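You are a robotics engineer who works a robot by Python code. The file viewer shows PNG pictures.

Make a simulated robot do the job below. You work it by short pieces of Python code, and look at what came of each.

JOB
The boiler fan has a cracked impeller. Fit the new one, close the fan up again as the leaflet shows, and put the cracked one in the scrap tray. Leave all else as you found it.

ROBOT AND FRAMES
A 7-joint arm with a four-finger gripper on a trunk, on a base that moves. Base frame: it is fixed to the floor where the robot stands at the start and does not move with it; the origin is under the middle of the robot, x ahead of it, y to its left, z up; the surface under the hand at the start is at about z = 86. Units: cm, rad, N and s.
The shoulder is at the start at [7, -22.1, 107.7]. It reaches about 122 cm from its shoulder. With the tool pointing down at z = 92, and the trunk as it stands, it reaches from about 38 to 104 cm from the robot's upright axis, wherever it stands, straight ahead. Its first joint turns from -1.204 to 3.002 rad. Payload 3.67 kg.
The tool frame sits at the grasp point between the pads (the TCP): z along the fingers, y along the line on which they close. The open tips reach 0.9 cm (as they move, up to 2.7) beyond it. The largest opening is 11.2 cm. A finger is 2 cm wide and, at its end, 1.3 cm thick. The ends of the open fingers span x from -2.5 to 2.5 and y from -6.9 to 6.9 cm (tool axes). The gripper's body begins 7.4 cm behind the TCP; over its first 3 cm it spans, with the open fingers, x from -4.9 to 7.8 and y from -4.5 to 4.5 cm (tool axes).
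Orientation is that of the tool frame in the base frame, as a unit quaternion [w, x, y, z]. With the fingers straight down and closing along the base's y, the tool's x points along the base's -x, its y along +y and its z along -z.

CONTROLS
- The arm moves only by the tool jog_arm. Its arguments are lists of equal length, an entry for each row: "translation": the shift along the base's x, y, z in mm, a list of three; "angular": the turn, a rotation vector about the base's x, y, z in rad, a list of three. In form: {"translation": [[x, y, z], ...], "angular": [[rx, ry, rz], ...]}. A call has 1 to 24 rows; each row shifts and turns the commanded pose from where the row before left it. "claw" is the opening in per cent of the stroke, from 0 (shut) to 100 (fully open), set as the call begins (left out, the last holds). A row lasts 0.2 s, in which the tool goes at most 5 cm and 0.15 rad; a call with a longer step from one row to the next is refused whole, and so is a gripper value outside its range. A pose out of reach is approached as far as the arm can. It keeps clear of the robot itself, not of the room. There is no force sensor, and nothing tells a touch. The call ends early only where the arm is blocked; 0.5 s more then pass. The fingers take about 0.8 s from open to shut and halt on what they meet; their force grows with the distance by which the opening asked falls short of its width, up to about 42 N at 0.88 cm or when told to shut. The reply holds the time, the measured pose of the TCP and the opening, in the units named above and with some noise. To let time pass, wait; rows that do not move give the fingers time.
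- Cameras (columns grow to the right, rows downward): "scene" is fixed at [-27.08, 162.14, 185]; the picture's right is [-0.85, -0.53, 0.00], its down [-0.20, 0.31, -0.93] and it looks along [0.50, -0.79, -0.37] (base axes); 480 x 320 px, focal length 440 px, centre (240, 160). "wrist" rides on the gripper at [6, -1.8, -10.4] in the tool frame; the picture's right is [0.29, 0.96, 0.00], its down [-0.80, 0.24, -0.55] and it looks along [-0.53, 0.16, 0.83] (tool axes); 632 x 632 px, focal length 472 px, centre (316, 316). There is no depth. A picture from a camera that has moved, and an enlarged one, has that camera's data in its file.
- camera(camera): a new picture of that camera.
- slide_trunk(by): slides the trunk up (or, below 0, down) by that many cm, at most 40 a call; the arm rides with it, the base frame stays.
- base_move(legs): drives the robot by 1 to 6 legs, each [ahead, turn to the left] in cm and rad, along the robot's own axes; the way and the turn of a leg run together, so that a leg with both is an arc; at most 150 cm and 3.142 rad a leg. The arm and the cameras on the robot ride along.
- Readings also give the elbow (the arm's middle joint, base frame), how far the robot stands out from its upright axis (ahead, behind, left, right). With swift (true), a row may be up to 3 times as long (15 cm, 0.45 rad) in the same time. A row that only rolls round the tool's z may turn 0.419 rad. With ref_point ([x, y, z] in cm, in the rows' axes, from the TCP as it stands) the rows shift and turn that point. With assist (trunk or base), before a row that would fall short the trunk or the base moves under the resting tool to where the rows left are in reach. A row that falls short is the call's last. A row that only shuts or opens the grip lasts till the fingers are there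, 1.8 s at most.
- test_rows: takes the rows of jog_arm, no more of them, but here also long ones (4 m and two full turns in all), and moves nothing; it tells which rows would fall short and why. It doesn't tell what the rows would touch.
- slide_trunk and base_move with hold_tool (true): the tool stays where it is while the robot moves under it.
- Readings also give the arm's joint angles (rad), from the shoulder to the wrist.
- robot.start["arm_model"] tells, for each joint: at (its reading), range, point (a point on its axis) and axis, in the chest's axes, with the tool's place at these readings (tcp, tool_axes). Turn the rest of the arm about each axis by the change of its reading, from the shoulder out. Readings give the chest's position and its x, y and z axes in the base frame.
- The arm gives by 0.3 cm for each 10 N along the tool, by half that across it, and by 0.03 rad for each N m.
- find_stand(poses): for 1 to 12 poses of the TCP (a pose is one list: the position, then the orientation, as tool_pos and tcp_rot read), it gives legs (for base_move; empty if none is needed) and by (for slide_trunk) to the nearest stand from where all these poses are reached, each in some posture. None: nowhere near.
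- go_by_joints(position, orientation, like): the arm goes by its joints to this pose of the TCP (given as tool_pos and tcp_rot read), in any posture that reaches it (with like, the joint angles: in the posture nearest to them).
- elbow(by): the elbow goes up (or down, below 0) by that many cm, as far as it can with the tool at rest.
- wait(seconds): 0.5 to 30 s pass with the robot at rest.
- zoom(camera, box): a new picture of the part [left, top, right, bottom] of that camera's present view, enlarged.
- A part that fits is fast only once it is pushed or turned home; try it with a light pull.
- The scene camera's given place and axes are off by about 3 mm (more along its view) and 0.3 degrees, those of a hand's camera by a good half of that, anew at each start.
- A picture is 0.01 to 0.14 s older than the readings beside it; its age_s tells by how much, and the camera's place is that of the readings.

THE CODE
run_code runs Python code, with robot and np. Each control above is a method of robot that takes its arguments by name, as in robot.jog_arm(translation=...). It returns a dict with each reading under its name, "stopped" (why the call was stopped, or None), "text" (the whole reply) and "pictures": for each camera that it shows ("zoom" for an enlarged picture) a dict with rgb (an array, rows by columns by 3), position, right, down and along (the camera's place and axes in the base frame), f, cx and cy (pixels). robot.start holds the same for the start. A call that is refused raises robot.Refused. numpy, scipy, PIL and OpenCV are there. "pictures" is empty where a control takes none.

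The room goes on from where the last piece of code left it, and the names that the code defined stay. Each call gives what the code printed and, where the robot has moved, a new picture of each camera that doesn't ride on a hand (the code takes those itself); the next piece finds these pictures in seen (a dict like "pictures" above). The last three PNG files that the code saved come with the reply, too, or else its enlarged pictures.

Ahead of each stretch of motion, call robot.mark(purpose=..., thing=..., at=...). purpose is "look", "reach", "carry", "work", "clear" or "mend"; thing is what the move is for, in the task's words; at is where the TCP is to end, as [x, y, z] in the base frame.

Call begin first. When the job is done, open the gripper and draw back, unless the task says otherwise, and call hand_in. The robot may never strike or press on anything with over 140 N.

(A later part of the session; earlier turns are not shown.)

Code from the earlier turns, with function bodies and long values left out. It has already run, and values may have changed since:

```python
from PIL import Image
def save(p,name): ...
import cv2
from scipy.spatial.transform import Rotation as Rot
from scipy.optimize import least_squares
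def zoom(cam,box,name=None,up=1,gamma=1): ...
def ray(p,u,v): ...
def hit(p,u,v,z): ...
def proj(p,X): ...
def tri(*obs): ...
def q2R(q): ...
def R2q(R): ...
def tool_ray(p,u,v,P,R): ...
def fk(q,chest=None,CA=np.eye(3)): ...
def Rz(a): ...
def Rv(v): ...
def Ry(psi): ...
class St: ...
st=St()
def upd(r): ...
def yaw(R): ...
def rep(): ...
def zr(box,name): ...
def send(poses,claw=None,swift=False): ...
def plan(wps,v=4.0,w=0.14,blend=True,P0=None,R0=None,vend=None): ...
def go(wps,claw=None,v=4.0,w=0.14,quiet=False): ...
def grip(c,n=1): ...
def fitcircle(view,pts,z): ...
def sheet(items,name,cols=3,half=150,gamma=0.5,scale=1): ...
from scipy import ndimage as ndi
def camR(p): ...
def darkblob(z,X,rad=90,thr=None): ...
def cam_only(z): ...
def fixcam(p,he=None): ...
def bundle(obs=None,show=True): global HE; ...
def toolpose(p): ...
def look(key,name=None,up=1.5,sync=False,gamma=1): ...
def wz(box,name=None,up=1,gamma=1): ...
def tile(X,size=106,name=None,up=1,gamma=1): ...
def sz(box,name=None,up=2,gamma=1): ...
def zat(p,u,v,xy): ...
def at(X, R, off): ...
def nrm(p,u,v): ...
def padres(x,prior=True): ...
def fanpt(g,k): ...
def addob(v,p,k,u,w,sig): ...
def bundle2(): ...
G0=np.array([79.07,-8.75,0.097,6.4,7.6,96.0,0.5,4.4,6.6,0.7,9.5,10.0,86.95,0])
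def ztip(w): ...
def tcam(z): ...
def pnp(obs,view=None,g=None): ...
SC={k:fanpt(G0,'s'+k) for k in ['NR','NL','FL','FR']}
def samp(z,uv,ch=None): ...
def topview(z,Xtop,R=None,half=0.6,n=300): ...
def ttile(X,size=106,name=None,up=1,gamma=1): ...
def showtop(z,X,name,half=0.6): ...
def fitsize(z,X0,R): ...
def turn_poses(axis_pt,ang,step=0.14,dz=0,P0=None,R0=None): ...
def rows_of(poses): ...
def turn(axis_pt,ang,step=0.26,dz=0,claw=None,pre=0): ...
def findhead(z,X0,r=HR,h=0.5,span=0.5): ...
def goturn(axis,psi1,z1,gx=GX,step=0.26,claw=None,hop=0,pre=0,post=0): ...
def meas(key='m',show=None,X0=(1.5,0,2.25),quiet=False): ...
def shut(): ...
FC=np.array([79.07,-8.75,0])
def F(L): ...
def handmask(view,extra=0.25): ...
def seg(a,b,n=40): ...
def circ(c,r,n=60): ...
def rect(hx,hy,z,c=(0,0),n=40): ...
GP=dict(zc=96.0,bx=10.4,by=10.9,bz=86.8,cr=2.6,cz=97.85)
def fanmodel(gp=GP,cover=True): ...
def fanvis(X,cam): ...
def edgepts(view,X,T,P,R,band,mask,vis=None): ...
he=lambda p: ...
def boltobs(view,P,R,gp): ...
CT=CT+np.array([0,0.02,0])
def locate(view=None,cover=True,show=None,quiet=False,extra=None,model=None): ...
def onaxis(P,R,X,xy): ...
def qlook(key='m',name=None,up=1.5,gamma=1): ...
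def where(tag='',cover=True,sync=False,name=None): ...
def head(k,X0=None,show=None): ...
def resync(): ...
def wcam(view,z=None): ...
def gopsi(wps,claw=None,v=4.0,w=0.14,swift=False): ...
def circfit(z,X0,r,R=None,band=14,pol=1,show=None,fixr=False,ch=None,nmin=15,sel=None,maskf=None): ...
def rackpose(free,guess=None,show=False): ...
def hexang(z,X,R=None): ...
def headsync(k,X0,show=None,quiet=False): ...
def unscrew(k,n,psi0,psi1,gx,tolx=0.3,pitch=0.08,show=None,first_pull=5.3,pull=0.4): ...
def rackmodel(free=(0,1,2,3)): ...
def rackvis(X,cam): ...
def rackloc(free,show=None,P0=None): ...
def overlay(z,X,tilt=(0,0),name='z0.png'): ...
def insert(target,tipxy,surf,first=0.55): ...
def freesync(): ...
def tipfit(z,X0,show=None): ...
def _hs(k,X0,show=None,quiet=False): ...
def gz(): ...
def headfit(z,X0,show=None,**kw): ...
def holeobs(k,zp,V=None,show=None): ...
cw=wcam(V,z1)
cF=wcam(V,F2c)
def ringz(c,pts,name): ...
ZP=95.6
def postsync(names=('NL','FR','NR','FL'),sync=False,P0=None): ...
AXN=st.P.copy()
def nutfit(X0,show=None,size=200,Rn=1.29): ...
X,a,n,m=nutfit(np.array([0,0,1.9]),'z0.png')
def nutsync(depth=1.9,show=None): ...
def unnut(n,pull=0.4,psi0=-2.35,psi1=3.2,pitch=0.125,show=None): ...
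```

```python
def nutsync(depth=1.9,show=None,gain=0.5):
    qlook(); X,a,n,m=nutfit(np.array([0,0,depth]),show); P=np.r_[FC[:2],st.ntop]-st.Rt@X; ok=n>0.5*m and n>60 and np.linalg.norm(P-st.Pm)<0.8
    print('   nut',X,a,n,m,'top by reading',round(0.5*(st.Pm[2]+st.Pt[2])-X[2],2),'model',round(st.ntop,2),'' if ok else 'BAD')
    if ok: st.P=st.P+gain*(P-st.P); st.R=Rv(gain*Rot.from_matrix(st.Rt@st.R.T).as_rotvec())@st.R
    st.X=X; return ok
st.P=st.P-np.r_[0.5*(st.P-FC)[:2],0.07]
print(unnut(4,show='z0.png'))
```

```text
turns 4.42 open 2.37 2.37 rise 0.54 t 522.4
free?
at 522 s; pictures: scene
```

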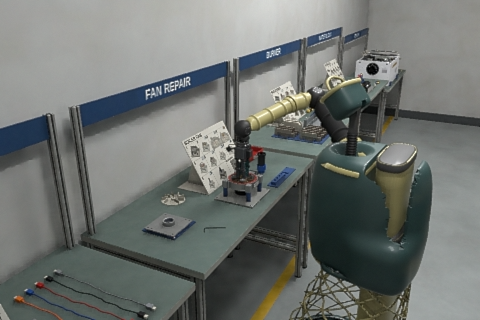

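```python
robot.mark(purpose='carry',thing='thumb nut',at=[73,11,89.6])
z0=st.Pm[2]; go([(st.P+[0,0,0.8],None,0.4),(st.P+[0,0,3.0],None,1.2)],quiet=True); print('rise',st.Pm[2]-z0,st.open)
qlook('nl','z0.png'); Xn,a,n,m=nutfit(np.array([0,0,2.0]),'z1.png'); print(Xn,a,n,m)
T=sz([232,160,256,183],'z2.png',2,0.8)
```

```text
rise 2.8900000000000006 2.37
[-0.296  0.059  2.499] 7.6 122 182
at 524 s; pictures: scene, z0.png, z1.png, z2.png
```

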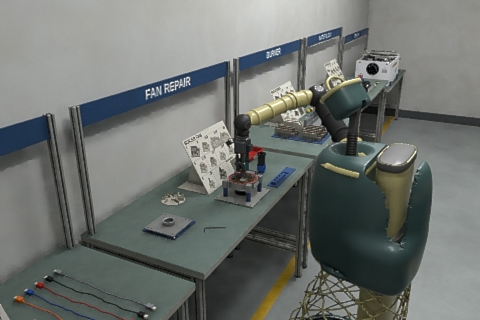

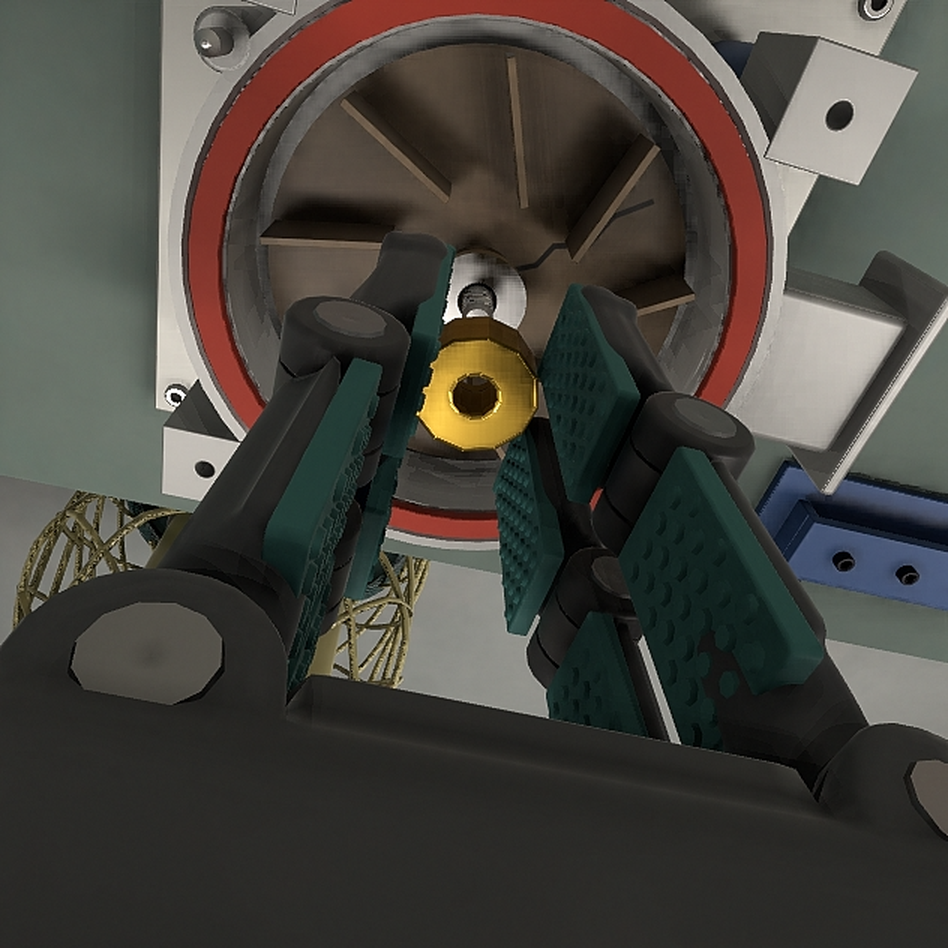

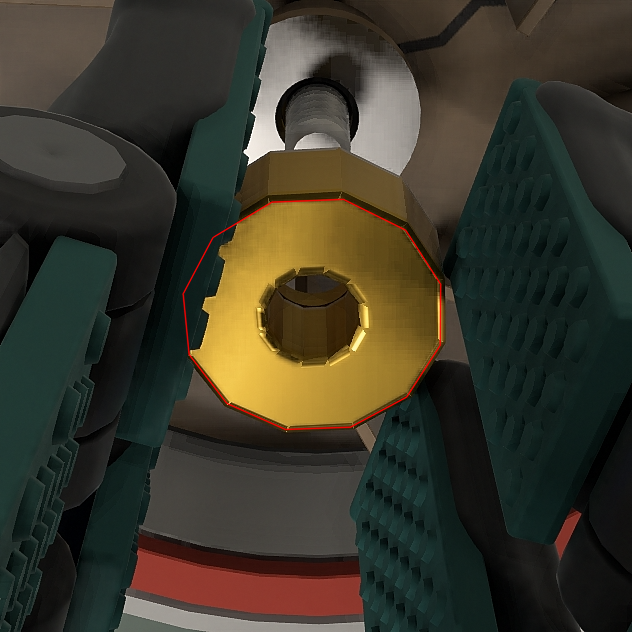

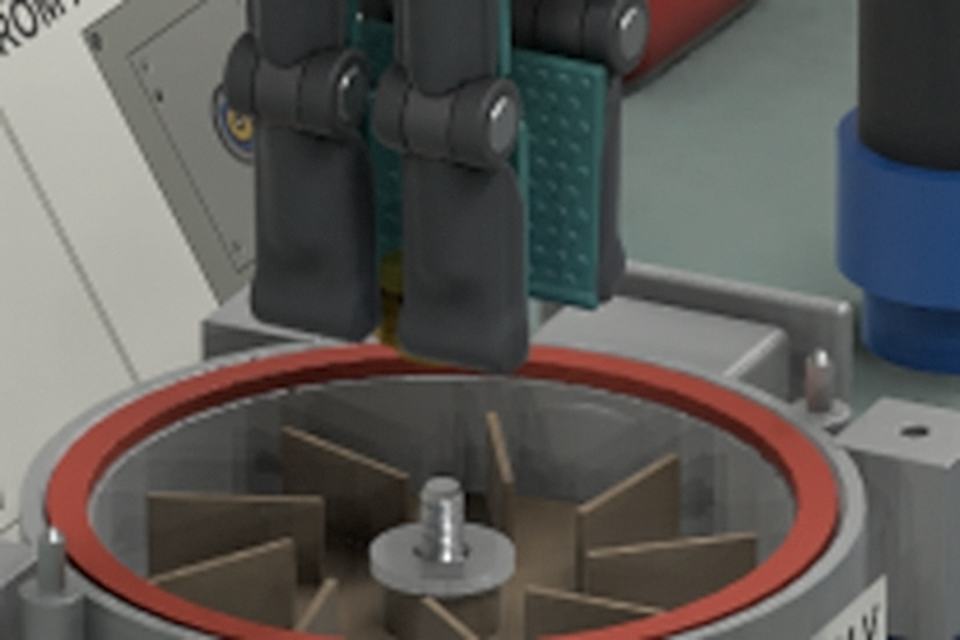

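```python
k=np.linalg.norm(T['position']-np.r_[FC[:2],94.3])/T['f']; f=-np.array(T['along'][:2]);f/=np.linalg.norm(f); cc=FC[:2]
zs=zat(T,441,484,cc); print('shaft top',zs,'washer dia',145*k,'hub dia',115*k,'washer top',zat(T,442,551,cc)-zs+95.75,'edge top',zat(T,442,580,cc+1.32*f)-zs+95.75,'edge bottom',zat(T,442,594,cc+1.32*f)-zs+95.75)
Pl,Rl=postsync(); Vn=st.view; cn=wcam(Vn)
zz=wz([250,150,390,290],None,1); X0=(np.r_[FC[:2],94.38]-Pl)@Rl; X,r_,n=circfit(zz,X0,1.32,pol=-1,band=10,show='z0.png',sel=lambda n:n[1]<0.3); print(Pl+Rl@X,r_,n)
inn=np.array([hit(cw,u,v,94.714) for u,v in [(388,87),(655,116),(829,313),(826,554),(673,733),(450,784),(236,691)]])-FC
out=np.array([hit(cF,u,v,94.72) for u,v in [(447,106),(683,52),(880,186),(927,396),(674,642),(501,620),(327,300)]])-FC
ai=np.degrees(np.arctan2(inn[:,1],inn[:,0])); ao=np.degrees(np.arctan2(out[:,1],out[:,0])); print(ai,ai%40); print(ao,ao%40)
print('now',[np.degrees(np.arctan2(*(hit(cn,u/1.5,v/1.5,94.76)-FC)[1::-1]))%40 for u,v in [(447,198),(524,207),(579,259)]])
```

```text
shaft top 95.53892604296507 washer dia 2.6156955228399994 hub dia 2.0745171388041372 washer top 94.4317047862994 edge top 94.45257100282657 edge bottom 94.17765207177365
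['FR'] pnp [ 79.158  -8.728 101.969] sd [0.017 0.07  0.141] off cmd [0.088 0.022 0.056] res 0.0
[79.144 -8.761 94.38 ] 1.3090522596200915 25
[  75.579   35.861   -4.487  -43.901  -84.167 -123.797 -164.059] [35.579 35.861 35.513 36.099 35.833 36.203 35.941]
[  92.376   52.754   12.858  -27.312 -107.395 -147.027  132.931] [12.376 12.754 12.858 12.688 12.605 12.973 12.931]
now [np.float64(34.46137200853503), np.float64(35.27549521145974), np.float64(35.9974471541949)]
at 524 s; pictures: z0.png
```

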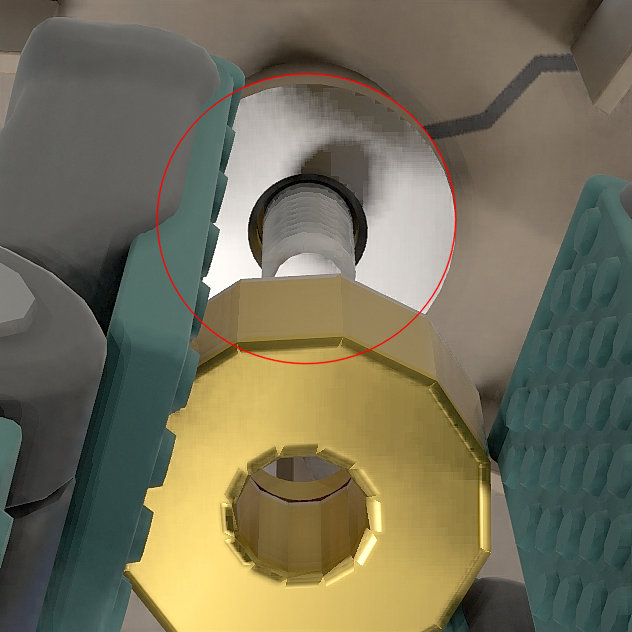

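```python
def bladepts(a0,C=FC,ztop=94.76,zfoot=93.15,n=30):
    P=[]
    for i in range(9):
        a=np.radians(a0+40*i);b=a+np.radians(16.9);p=2.716*np.array([np.cos(a),np.sin(a)]);q=5.633*np.array([np.cos(b),np.sin(b)]);d=(q-p)/np.linalg.norm(q-p);nn=np.array([-d[1],d[0]])
        for t in np.linspace(0,1,n):
            for sgn in (-.1,.1):
                for zz in np.linspace(ztop,zfoot,7): P.append([*(p+(q-p)*t+sgn*nn+np.array(C[:2])),zz])
    return np.array(P)
def fdist(Q,w,rounded=True):
    """signed distance of tool-frame points to the four distal links"""
    zt=ztip(w)+0.22; dx=abs(abs(Q[:,0])-1.5)-1.0; y=abs(Q[:,1])-w/2; zz=zt-Q[:,2]
    d2=np.c_[np.maximum(-y,y-1.32),np.maximum(-zz,zz-4.4)]; dyz=np.linalg.norm(np.maximum(d2,0),axis=1)+np.minimum(d2.max(1),0)
    if rounded:
        m=(y>0.77)&(zz<0.55); dyz[m]=np.hypot(y[m]-0.77,zz[m]-0.55)-0.55
    d=np.c_[dx,dyz]; return np.linalg.norm(np.maximum(d,0),axis=1)+np.minimum(d.max(1),0)
def Rlean(psi,th): return Ry(psi)@Rv([0,-th,0])   # th>0: the tool's +x side goes down
def wpose(psi,th,cx,D,w=2.5,C=None):
    R=Rlean(psi,th); h=-np.array([np.cos(psi),np.sin(psi),0]); C=np.r_[FC[:2],94.29] if C is None else C
    return at(C+h*cx-[0,0,D],R,[2.5,0,ztip(w)+0.22]),R
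print(Rlean(0,0.5)[:,0])
BP=bladepts(35.9); out=[]
for thd in (15,20,25,30,35,45):
    th=np.radians(thd)
    for D in (0.2,0.3):
        best=None; lo,hi=-D/np.tan(th),D*np.tan(th)
        for cx in np.linspace(-hi+0.15,-lo-0.15,5):
            for pd in np.arange(-20,20,2.):
                P,R=wpose(np.radians(pd),th,cx,D); Q=(BP-P)@R; c1_=fdist(Q,3.15).min(); c2_=fdist(Q,3.15,False).min()
                if best is None or c1_+c2_>best[0]+best[1]: best=(c1_,c2_,pd,cx)
        print(thd,D,'clear round/box, yaw, cx',np.round(best,2),'pad spans',round(lo+best[3],2),round(hi+best[3],2))
```

```text
[-0.878  0.    -0.479]
15 0.2 clear round/box, yaw, cx [-0.19 -0.19 18.    0.47] pad spans -0.28 0.52
15 0.3 clear round/box, yaw, cx [ -0.22  -0.23 -10.     0.97] pad spans -0.15 1.05
20 0.2 clear round/box, yaw, cx [-0.13 -0.13 16.    0.24] pad spans -0.31 0.31
20 0.3 clear round/box, yaw, cx [-0.18 -0.18 18.    0.36] pad spans -0.47 0.47
25 0.2 clear round/box, yaw, cx [-0.06 -0.06 16.    0.06] pad spans -0.37 0.15
25 0.3 clear round/box, yaw, cx [-0.13 -0.13 16.    0.13] pad spans -0.51 0.27
30 0.2 clear round/box, yaw, cx [-0.07 -0.07 16.    0.03] pad spans -0.31 0.15
30 0.3 clear round/box, yaw, cx [-0.07 -0.07 16.   -0.02] pad spans -0.54 0.15
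35 0.2 clear round/box, yaw, cx [-0.11 -0.11 16.    0.01] pad spans -0.28 0.15
35 0.3 clear round/box, yaw, cx [-0.11 -0.11 16.   -0.06] pad spans -0.49 0.15
45 0.2 clear round/box, yaw, cx [-0.04 -0.14 -2.    0.05] pad spans -0.15 0.25
45 0.3 clear round/box, yaw, cx [-0.04 -0.14 -2.    0.15] pad spans -0.15 0.45
at 524 s; pictures: none, as the robot has not moved
```

```python
for thd in (22,26,30,35,45):
    th=np.radians(thd)
    for D in (0.12,0.2):
        best=None; lo,hi=-D/np.tan(th),D*np.tan(th)
        for cx in np.linspace(-hi+0.03,-lo-0.03,7):
            for pd in np.arange(-20,20,1.):
                P,R=wpose(np.radians(pd),th,cx,D); Q=(BP-P)@R; c1_=fdist(Q,2.95).min(); c2_=fdist(Q,2.95,False).min()
                if best is None or c1_+c2_>best[0]+best[1]: best=(c1_,c2_,pd,cx)
        print(thd,D,'clear round/box, yaw, cx',np.round(best,2),'pad spans',round(lo+best[3],2),round(hi+best[3],2))
```

```text
22 0.12 clear round/box, yaw, cx [-0.02 -0.03 17.    0.12] pad spans -0.17 0.17
22 0.2 clear round/box, yaw, cx [-0.05 -0.09 18.    0.21] pad spans -0.29 0.29
26 0.12 clear round/box, yaw, cx [ 0.04  0.03 17.    0.01] pad spans -0.23 0.07
26 0.2 clear round/box, yaw, cx [-0.02 -0.05 17.    0.01] pad spans -0.4 0.1
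30 0.12 clear round/box, yaw, cx [ 0.04  0.04 17.   -0.04] pad spans -0.25 0.03
30 0.2 clear round/box, yaw, cx [ 0.03  0.01 17.   -0.09] pad spans -0.43 0.03
35 0.12 clear round/box, yaw, cx [-0.01 -0.01 17.   -0.05] pad spans -0.23 0.03
35 0.2 clear round/box, yaw, cx [-0.01 -0.01 17.   -0.11] pad spans -0.4 0.03
45 0.12 clear round/box, yaw, cx [ 0.09 -0.04 -2.    0.09] pad spans -0.03 0.21
45 0.2 clear round/box, yaw, cx [ 0.09 -0.04 -2.    0.17] pad spans -0.03 0.37
at 524 s; pictures: none, as the robot has not moved
```

```python
st.P=np.array([79.12,-8.73,101.95]); PW=np.radians(17); TW=np.radians(28)
NUT_PARK=np.array([73.0,11.0,89.6])
gopsi([([78,-4,102.6],2.5),([74.5,6,101],1.0),([73,11,95.5],PW),([73,11,90.8],PW,1.8),(NUT_PARK,PW,0.5)],w=0.22); rep(); print(st.r['chest axes'])
qlook('np','z0.png'); T=sz([196,192,226,212],'z1.png',2,0.8)
```

```text
t 528.1 P [73.01 10.93 89.77] err [ 0.01 -0.07  0.17] rot err [ 0.004 -0.001  0.007] open 2.37 q [ 2.449  0.009  0.78   2.04  -0.754 -0.719  0.949] stopped None
[[1.0, -0.0069, -0.0002], [0.0069, 1.0, 0.0002], [0.0002, -0.0002, 1.0]]
at 528 s; pictures: scene, z0.png, z1.png
```

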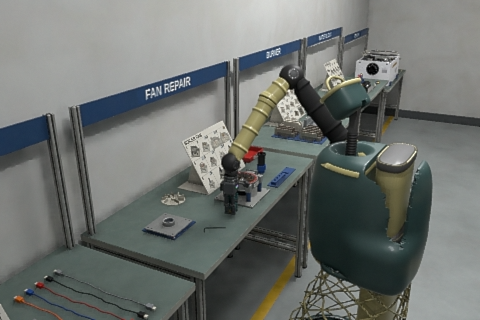

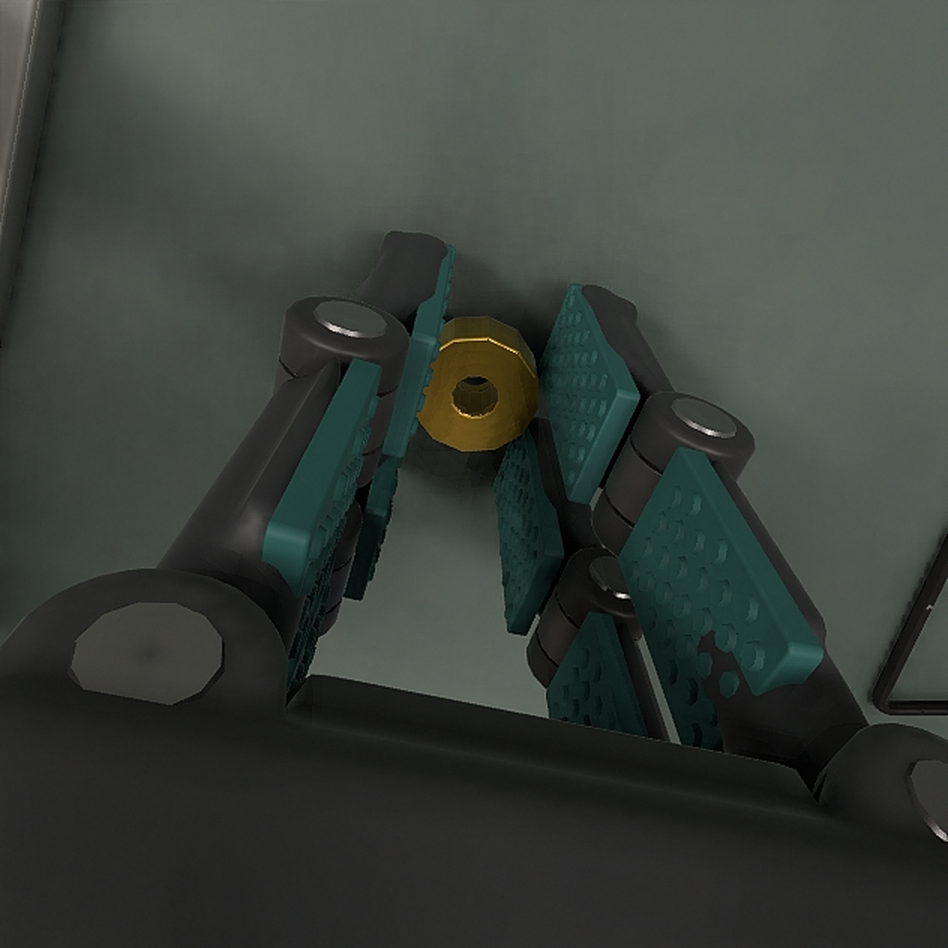

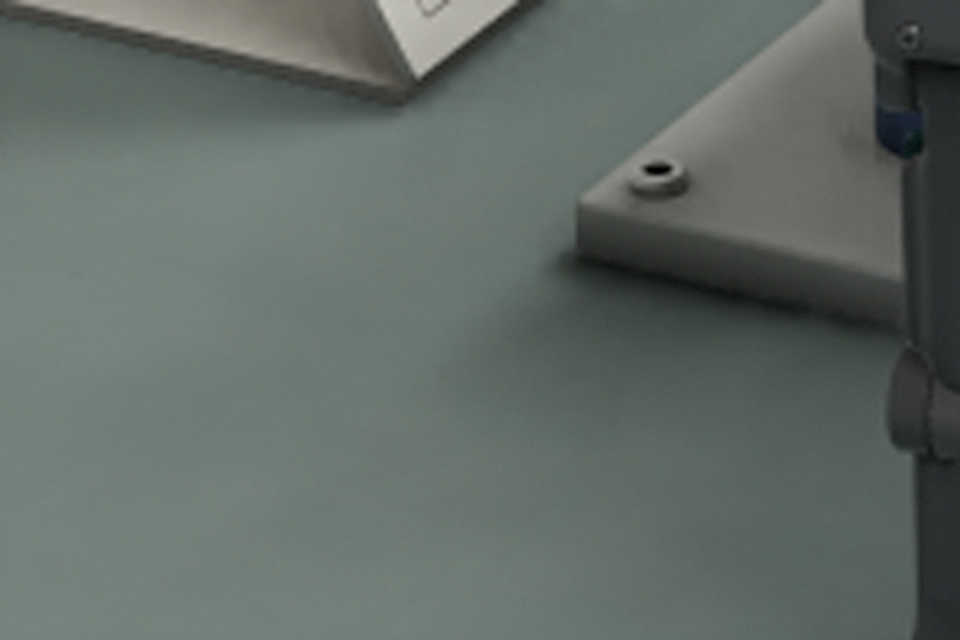

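```python
robot.mark(purpose='clear',thing='thumb nut',at=list(st.P+[0,0,3]))
send([(st.P,st.R)]*2+plan([(st.P+[0,0,3],None,1.5)]),claw=33); qlook('np2','z0.png',1); freesync()
print(nutfit(np.array([0,0,5.1]))); NUT_VIEW=st.view
Pw,Rw=wpose(PW,TW,0.0,0.18); print(Pw)
robot.mark(purpose='reach',thing='washer on the impeller',at=list(Pw))
go([([73.5,9.5,100],Rlean(PW,0.1)),([76,0,103],Rlean(PW,0.35)),(Pw+[0,0,4.0],Rw),(Pw+[0,0,1.6],Rw,1.0)],claw=26.5)
Pl,Rl=postsync(); V=look('w0','z1.png',2); print(st.r['text'])
```

```text
(array([-0.386, -0.227,  5.441]), np.float64(22.2), 176, 176)
[79.884 -8.501 97.834]
t 532.3 P [79.98 -8.65 99.56] err [ 0.096 -0.149  0.126] rot err [ 0.001 -0.001 -0.003] open 2.93 q [ 2.812  0.188  0.377  2.297 -1.241 -0.269  1.098] stopped None
['FR'] pnp [79.87  -8.732 99.487] sd [0.151 0.016 0.1  ] off cmd [-0.014 -0.231  0.053] res 0.0
true [79.88  -8.642 99.491] off cmd [-0.004 -0.141  0.058] [ 0.6 -0.  -0.7] mrad
t: 532.3
tool_pos: [79.98, -8.65, 99.56]
tcp_rot: [0.24, -0.142, 0.96, 0.036]
opening: 2.93
joint angles: [2.812, 0.188, 0.377, 2.297, -1.241, -0.269, 1.098]
elbow: [44.49, -31.05, 155.27]
joints allow a turn about the tool's z of: [4.189, -4.189]
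trunk travel left (down, up): [-52.5, 31.5]
robot x, y, heading: [17.58, 0.04, -0.003]
stands out: [66.2, 28.0, 30.0, 38.5]
chest position: [18.0, -0.08, 107.78]
chest axes: [[1.0, -0.0071, 0.0], [0.0071, 1.0, -0.0001], [0.0, 0.0001, 1.0]]
at 532 s; pictures: scene, z0.png, z1.png
```

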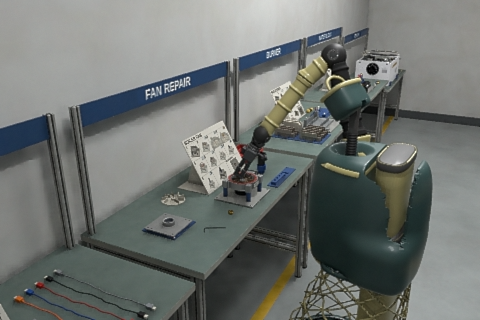

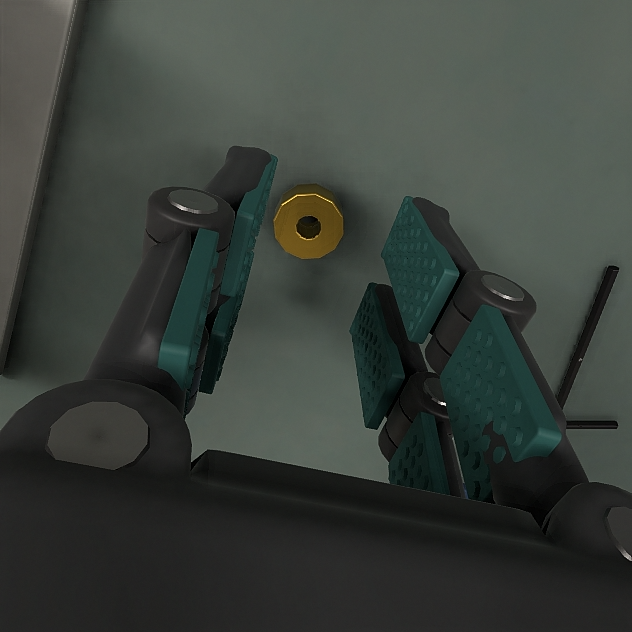

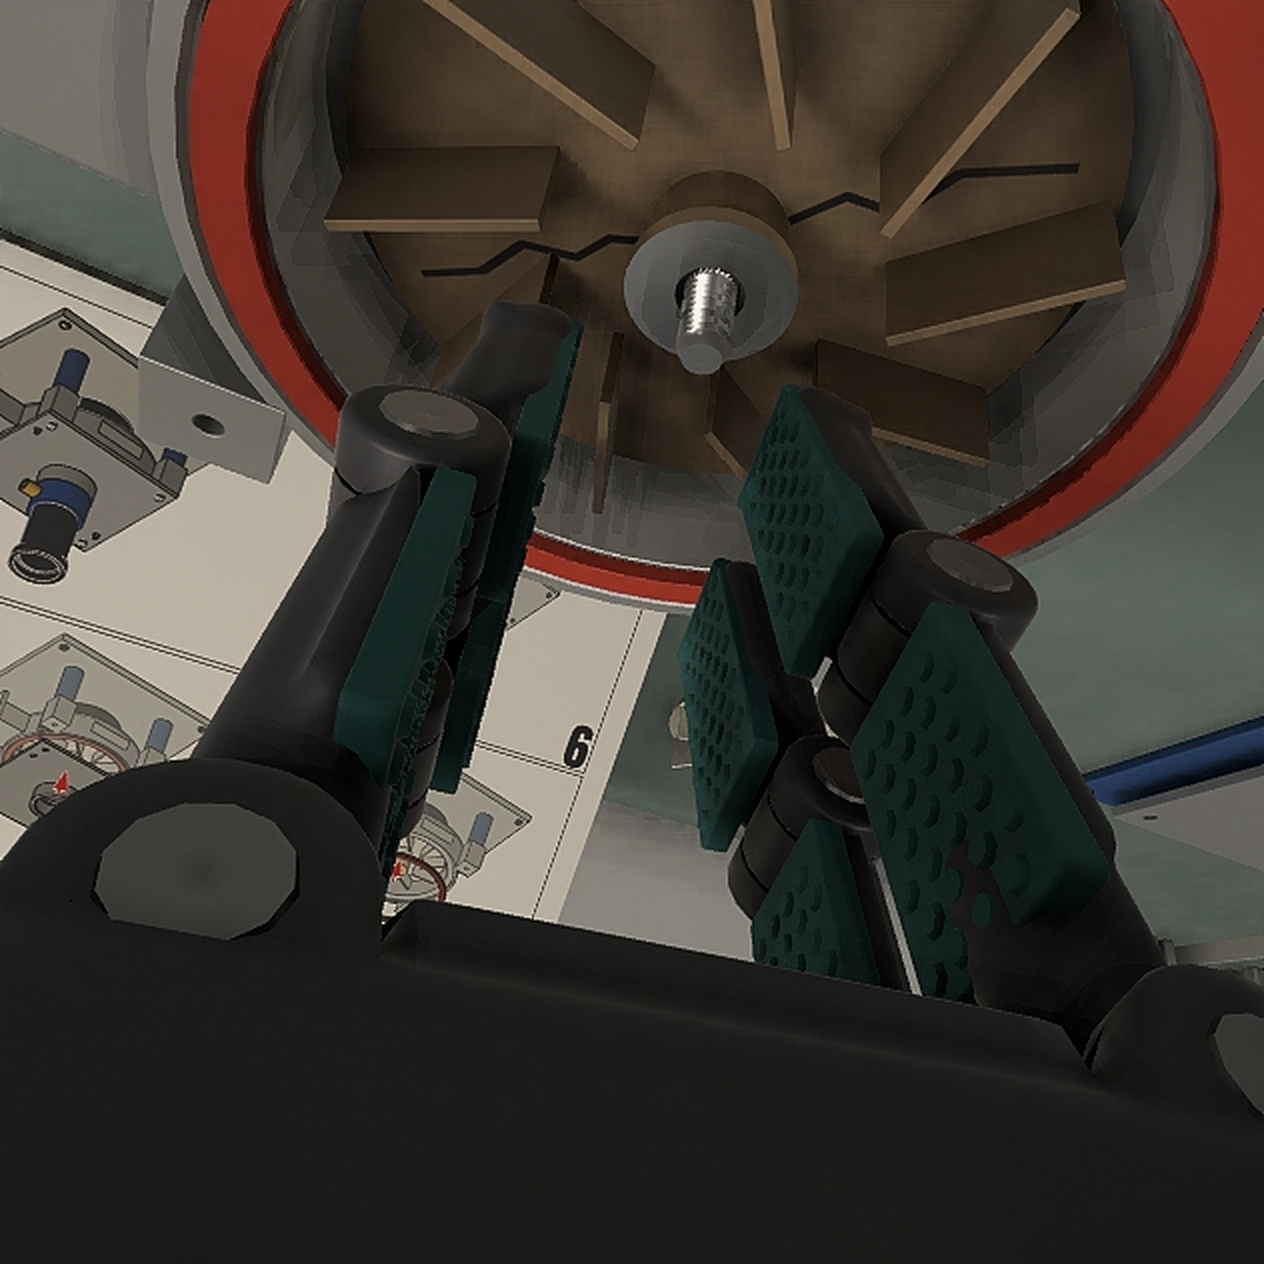

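```python
def bcorner(a0,i,outer,C=FC,z=94.76):
    a=np.radians(a0+40*i+(16.9 if outer else 0)); r=5.633 if outer else 2.716; return np.array([C[0]+r*np.cos(a),C[1]+r*np.sin(a),z])
def imp_pnp(pic,inn,out,fixed,a0=35.9,P0=None):
    V=st.view; P0=V['P'] if P0 is None else P0; c=tcam(pic); ob=[]
    for outer,L in ((0,inn),(1,out)):
        for u,v in L:
            i=min(range(9),key=lambda i:np.linalg.norm(proj(c,(bcorner(a0,i,outer)-P0)@V['R'])-[u,v])); ob.append((i,outer,u,v))
    def res(d):
        P=V['P']+d[:3];R=Rv(d[3:6])@V['R']
        return np.concatenate([d[:6]/[.25,.25,.25,.0015,.0015,.0015],[d[6]/10]]+[(proj(c,(bcorner(a0+d[6],i,o)-P)@R)-[u,v])/1.5 for i,o,u,v in ob]+[(proj(c,(np.array(X)-P)@R)-[u,v])/1.2 for X,u,v in fixed])
    s=least_squares(res,np.zeros(7),loss='soft_l1'); d=s.x; P=V['P']+d[:3];R=Rv(d[3:6])@V['R']; sd=np.sqrt(np.diag(np.linalg.inv(s.jac.T@s.jac)))
    print('pose',P,'sd',sd[:3],'off cmd',P-st.P,'blade angle',round(a0+d[6],1),'res',np.round(abs(s.fun[7:]).max(),1)); st.Pl,st.Rl=P,R; return P,R,a0+d[6]
F2c=dict(V); F2c.update(f=471.7*2,cx=632,cy=632)
Pl,Rl,a0=imp_pnp(F2c,[(634,144),(783,149),(886,234),(889,341),(708,436),(605,405),(540,225)],[(1076,11),(1125,286),(987,461),(598,512),(327,224)],[(np.r_[FC[:2],95.75],702,358),(np.r_[SC['FR'][:2],ZP],208,426)])
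zz=wz([295,80,415,200],'z1.png',1.5,0.7); zz=wz([295,80,415,200]); zz['R']=Rl
X0=(np.r_[FC[:2],94.42]-Pl)@Rl; X,r_,n=circfit(zz,X0,1.31,pol=0,ch=(-1,0,1.2),band=12,show='z0.png'); print(Pl+Rl@X,r_,n)
```

```text
pose [79.945 -8.74  99.409] sd [0.013 0.011 0.018] off cmd [ 0.06  -0.239 -0.024] blade angle 35.9 res 2.1
[79.128 -8.725 94.42 ] 1.301127931902765 82
at 532 s; pictures: z1.png, z0.png
```

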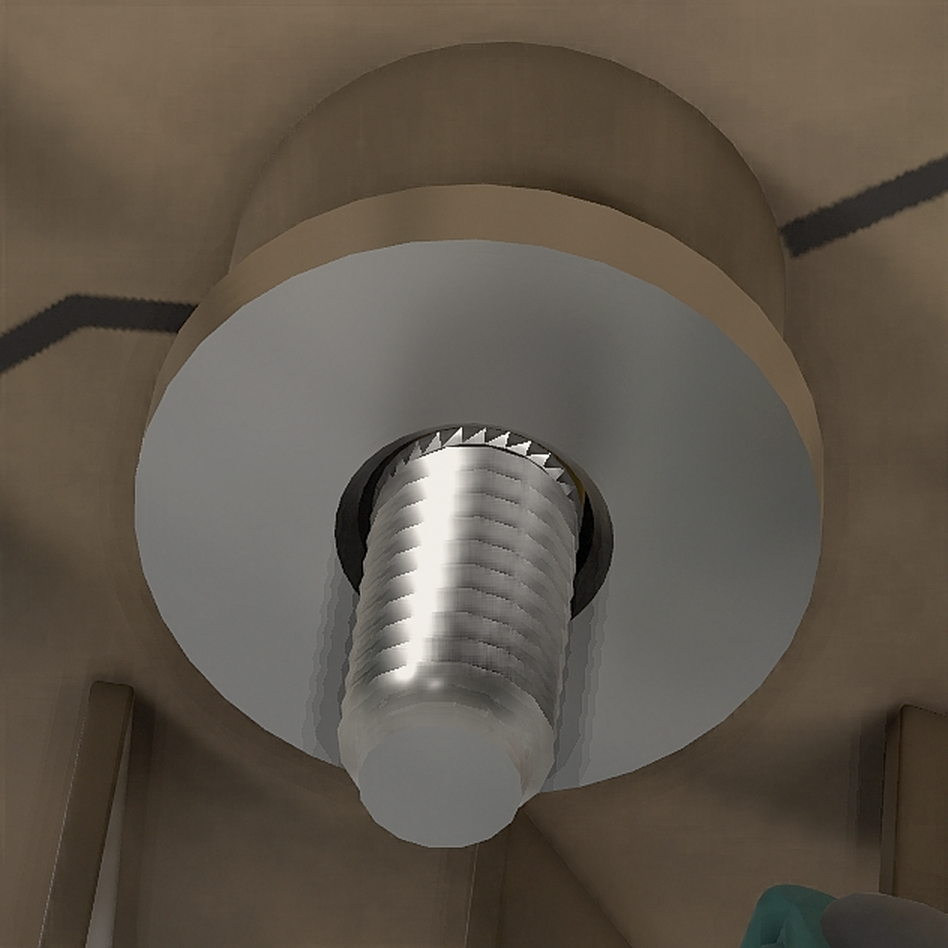

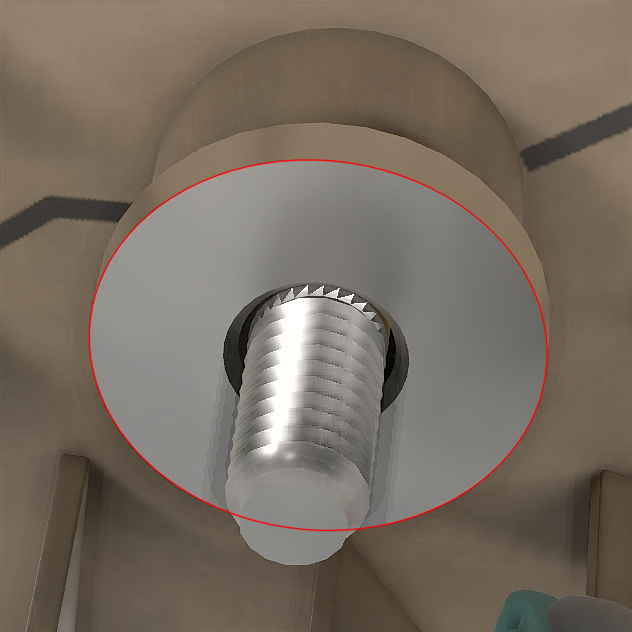

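```python
def imp_auto(a0=35.9,P0=None,shaft=True):
    """find the blades' inner top corners near where they are expected"""
    V=st.view; X=[];T=[]
    for i in range(9):
        p,q=bcorner(a0,i,0),bcorner(a0,i,1); d=(q-p)/np.linalg.norm(q-p); nn=np.array([-d[1],d[0],0])
        for sgn in (-.1,.1): a,b=seg(p+sgn*nn,q+sgn*nn,12); X.append(a);T.append(b)
    return np.vstack(X),np.vstack(T),np.zeros(9*24)
Pw,Rw=wpose(PW,TW,0.0,0.18,C=np.r_[FC[:2],94.32])
st.P=st.P+0.85*(Pl-st.P); st.R=st.Rl.copy()
go([(Pw+[0,0,1.1],Rw,0.5),(Pw+[0,0,0.65],Rw,0.4)]); V=look('w1','z1.png',2)
def washer(P0,R,r=1.30,show='z0.png',ztop=94.47,C=None,band=25):
    C=FC if C is None else C; X0=(np.r_[C[:2],ztop]-P0)@R; zz=ttile(X0,125); X,r_,n=circfit(zz,X0,r,pol=0,ch=(-1,0,1.2),band=band,show=show); Xs=CT+(X-CT)*r/r_; return X,r_,n,Xs
X,r_,n,Xs=washer(st.P,st.Rt); print(X,r_,n,'pose by washer (kept height)',np.r_[FC[:2],94.47]-st.Rt@X-st.P,'(by size)',np.r_[FC[:2],94.47]-st.Rt@Xs-st.P)
```

```text
t 533.5 P [79.85 -8.41 98.54] err [-0.034  0.091  0.026] rot err [-0.001 -0.001 -0.003] open 2.93 q [ 2.806  0.152  0.358  2.3   -1.262 -0.23   1.131] stopped None
true [79.951 -8.449 98.504] off cmd [ 0.066  0.052 -0.009] [ 1.6  0.1 -1.1] mrad
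[2.61  0.128 3.192] 1.3020085348272183 80 pose by washer (kept height) [-0.006 -0.143  0.   ] (by size) [ 0.007 -0.135 -0.016]
at 533 s; pictures: scene, z1.png, z0.png
```

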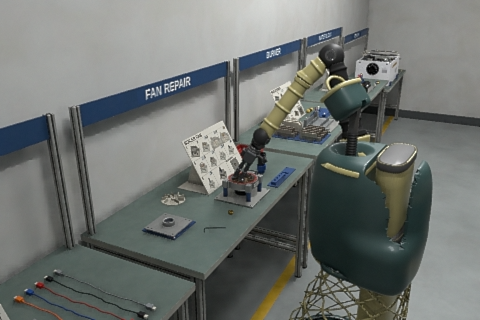

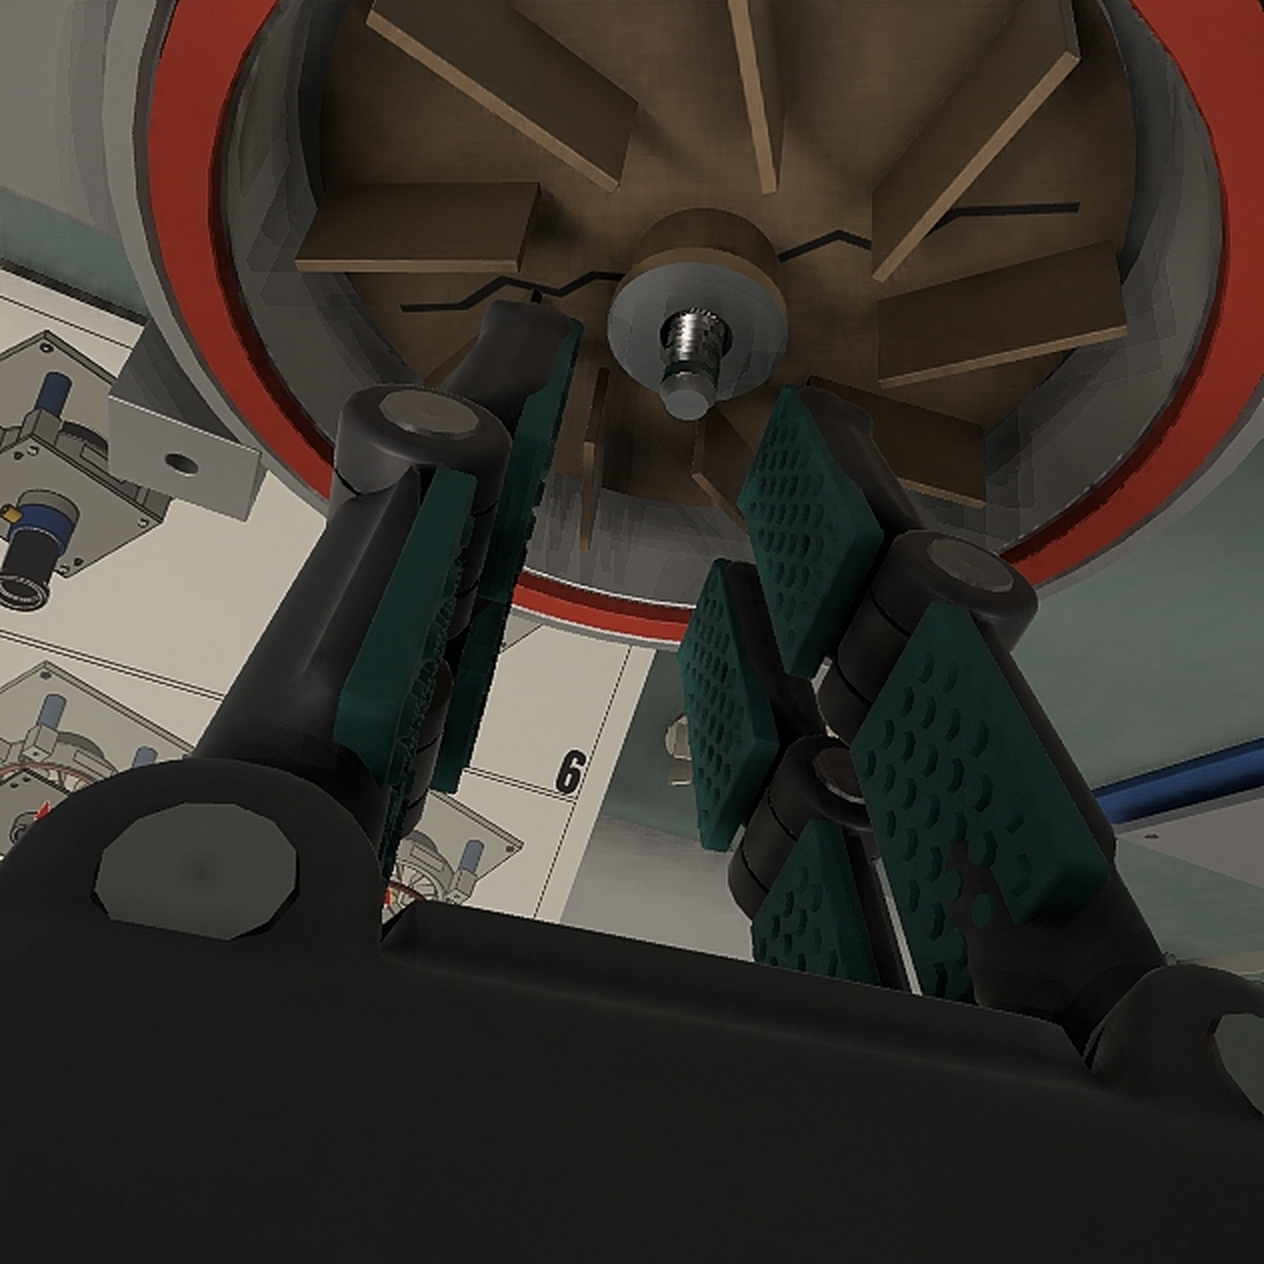

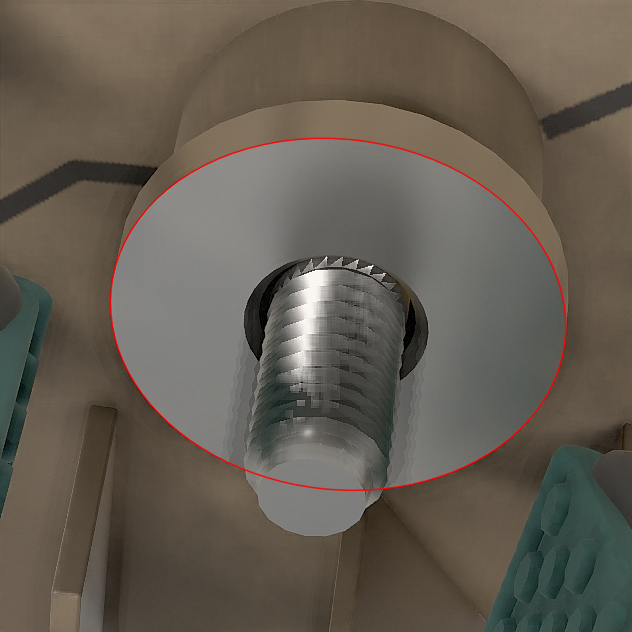

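```python
st.P=st.P+[0.0,-0.12,0]; p0=np.r_[Pw[:2],st.P[2]]
send([(p0,Rw),(p0,Rw)]+plan([(Pw,Rw,0.25)],P0=p0,R0=Rw)); rep(); V=look('w2','z1.png',2)
X,r_,n,Xs=washer(st.P,st.Rt); print(X,r_,n,'pose by washer (kept height)',np.r_[FC[:2],94.47]-st.Rt@X-st.P,'(by size)',np.r_[FC[:2],94.47]-st.Rt@Xs-st.P)
T=sz([232,165,256,183],'z2.png',2,0.8)
```

```text
t 535.1 P [79.82 -8.2  97.78] err [-0.064  0.301 -0.084] rot err [ 0.001 -0.001 -0.003] open 2.95 q [ 2.806  0.113  0.342  2.304 -1.278 -0.19   1.162] stopped None
true [79.891 -8.244 97.799] off cmd [ 0.007  0.257 -0.065] [0.1 2.2 0.5] mrad
[ 2.216 -0.132  2.667] 1.3091289076259445 46 pose by washer (kept height) [-0.172  0.084  0.   ] (by size) [-0.111  0.115 -0.068]
at 535 s; pictures: scene, z1.png, z0.png, z2.png
```

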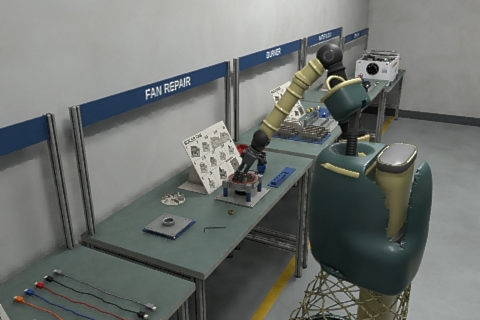

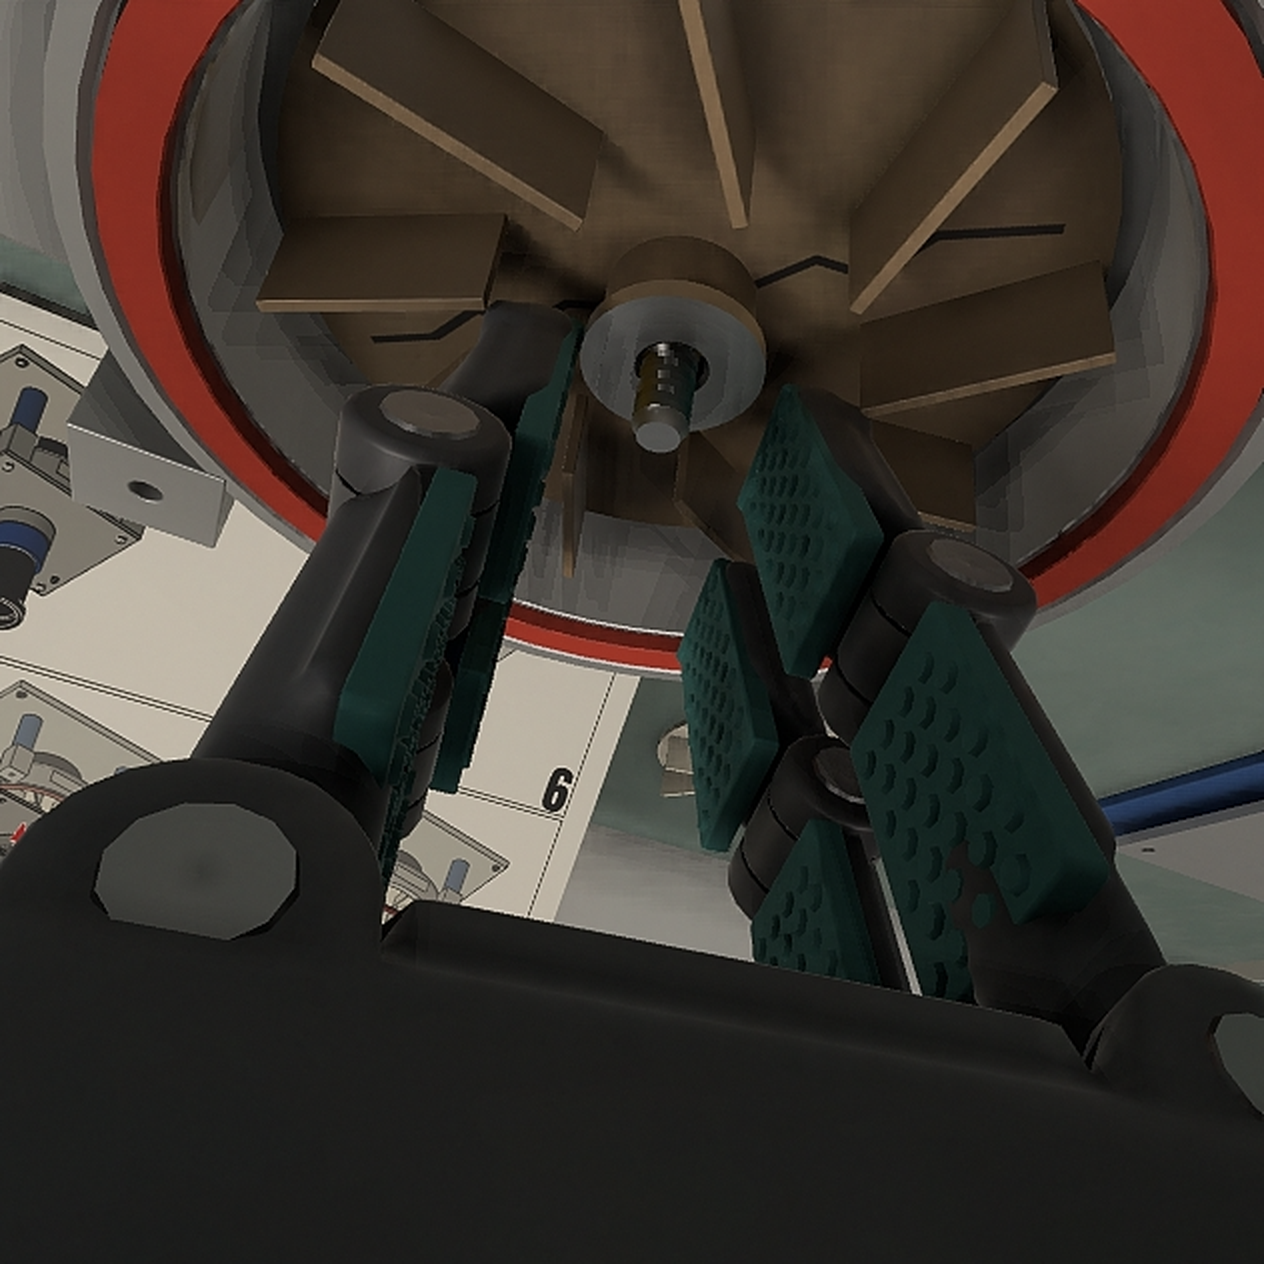

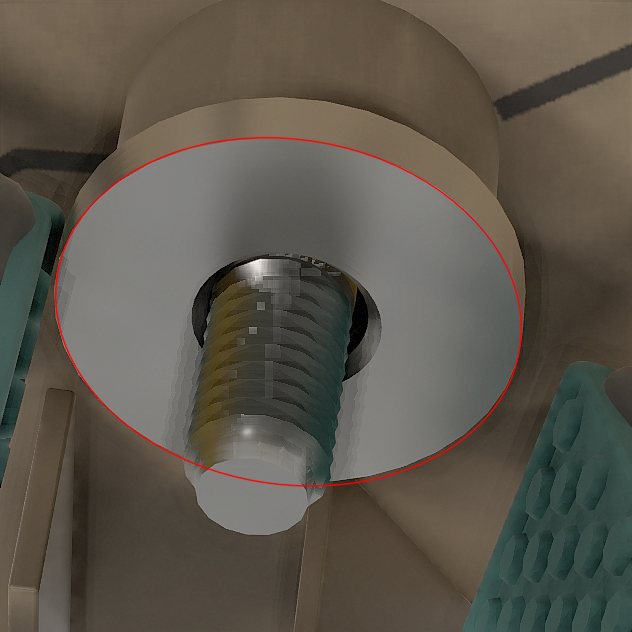

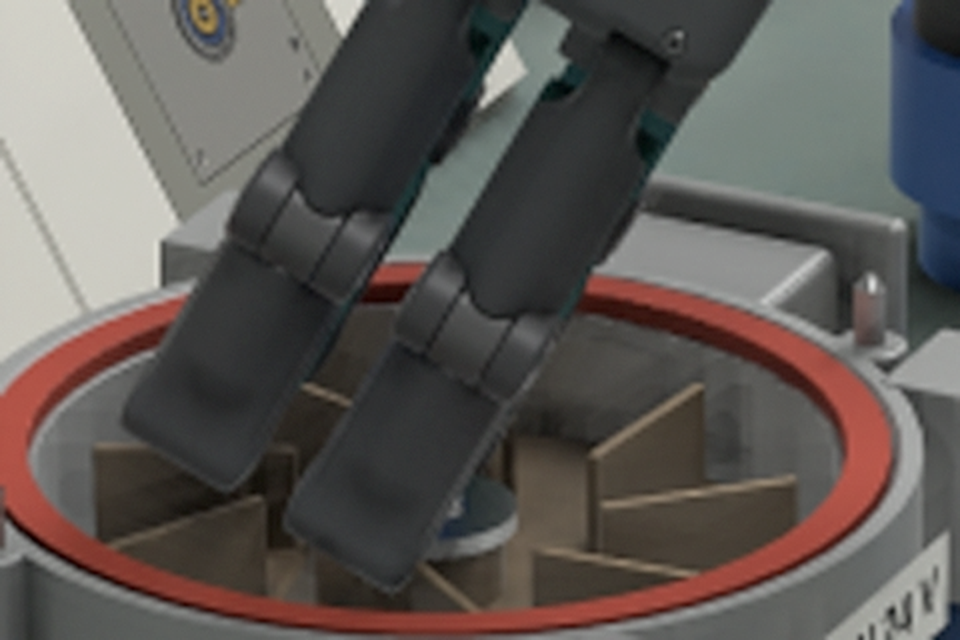

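```python
shut(); print(st.open); qlook(); X,r_,n,Xs=washer(st.P,st.Rt,show='z0.png'); print(X,r_,n)
if st.open>2.3:
    robot.mark(purpose='carry',thing='washer',at=[80,11,90])
    go([(st.P+[0,-0.03,0.8],None,0.3),(st.P+[0,-0.03,2.4],None,0.7)]); qlook('w3'); zz=ttile([2.2,0,2.7],160,'z1.png',1.5,0.7)
    T=sz([232,162,256,180],'z2.png',2,0.8)
```

```text
2.45
[2.216 0.036 2.665] 1.3126044252910412 37
t 537.5 P [ 79.98  -8.23 100.28] err [0.096 0.301 0.016] rot err [ 0.001  0.001 -0.001] open 2.45 q [ 2.813  0.208  0.401  2.29  -1.22  -0.305  1.079] stopped None
at 537 s; pictures: scene, z0.png, z1.png, z2.png
```

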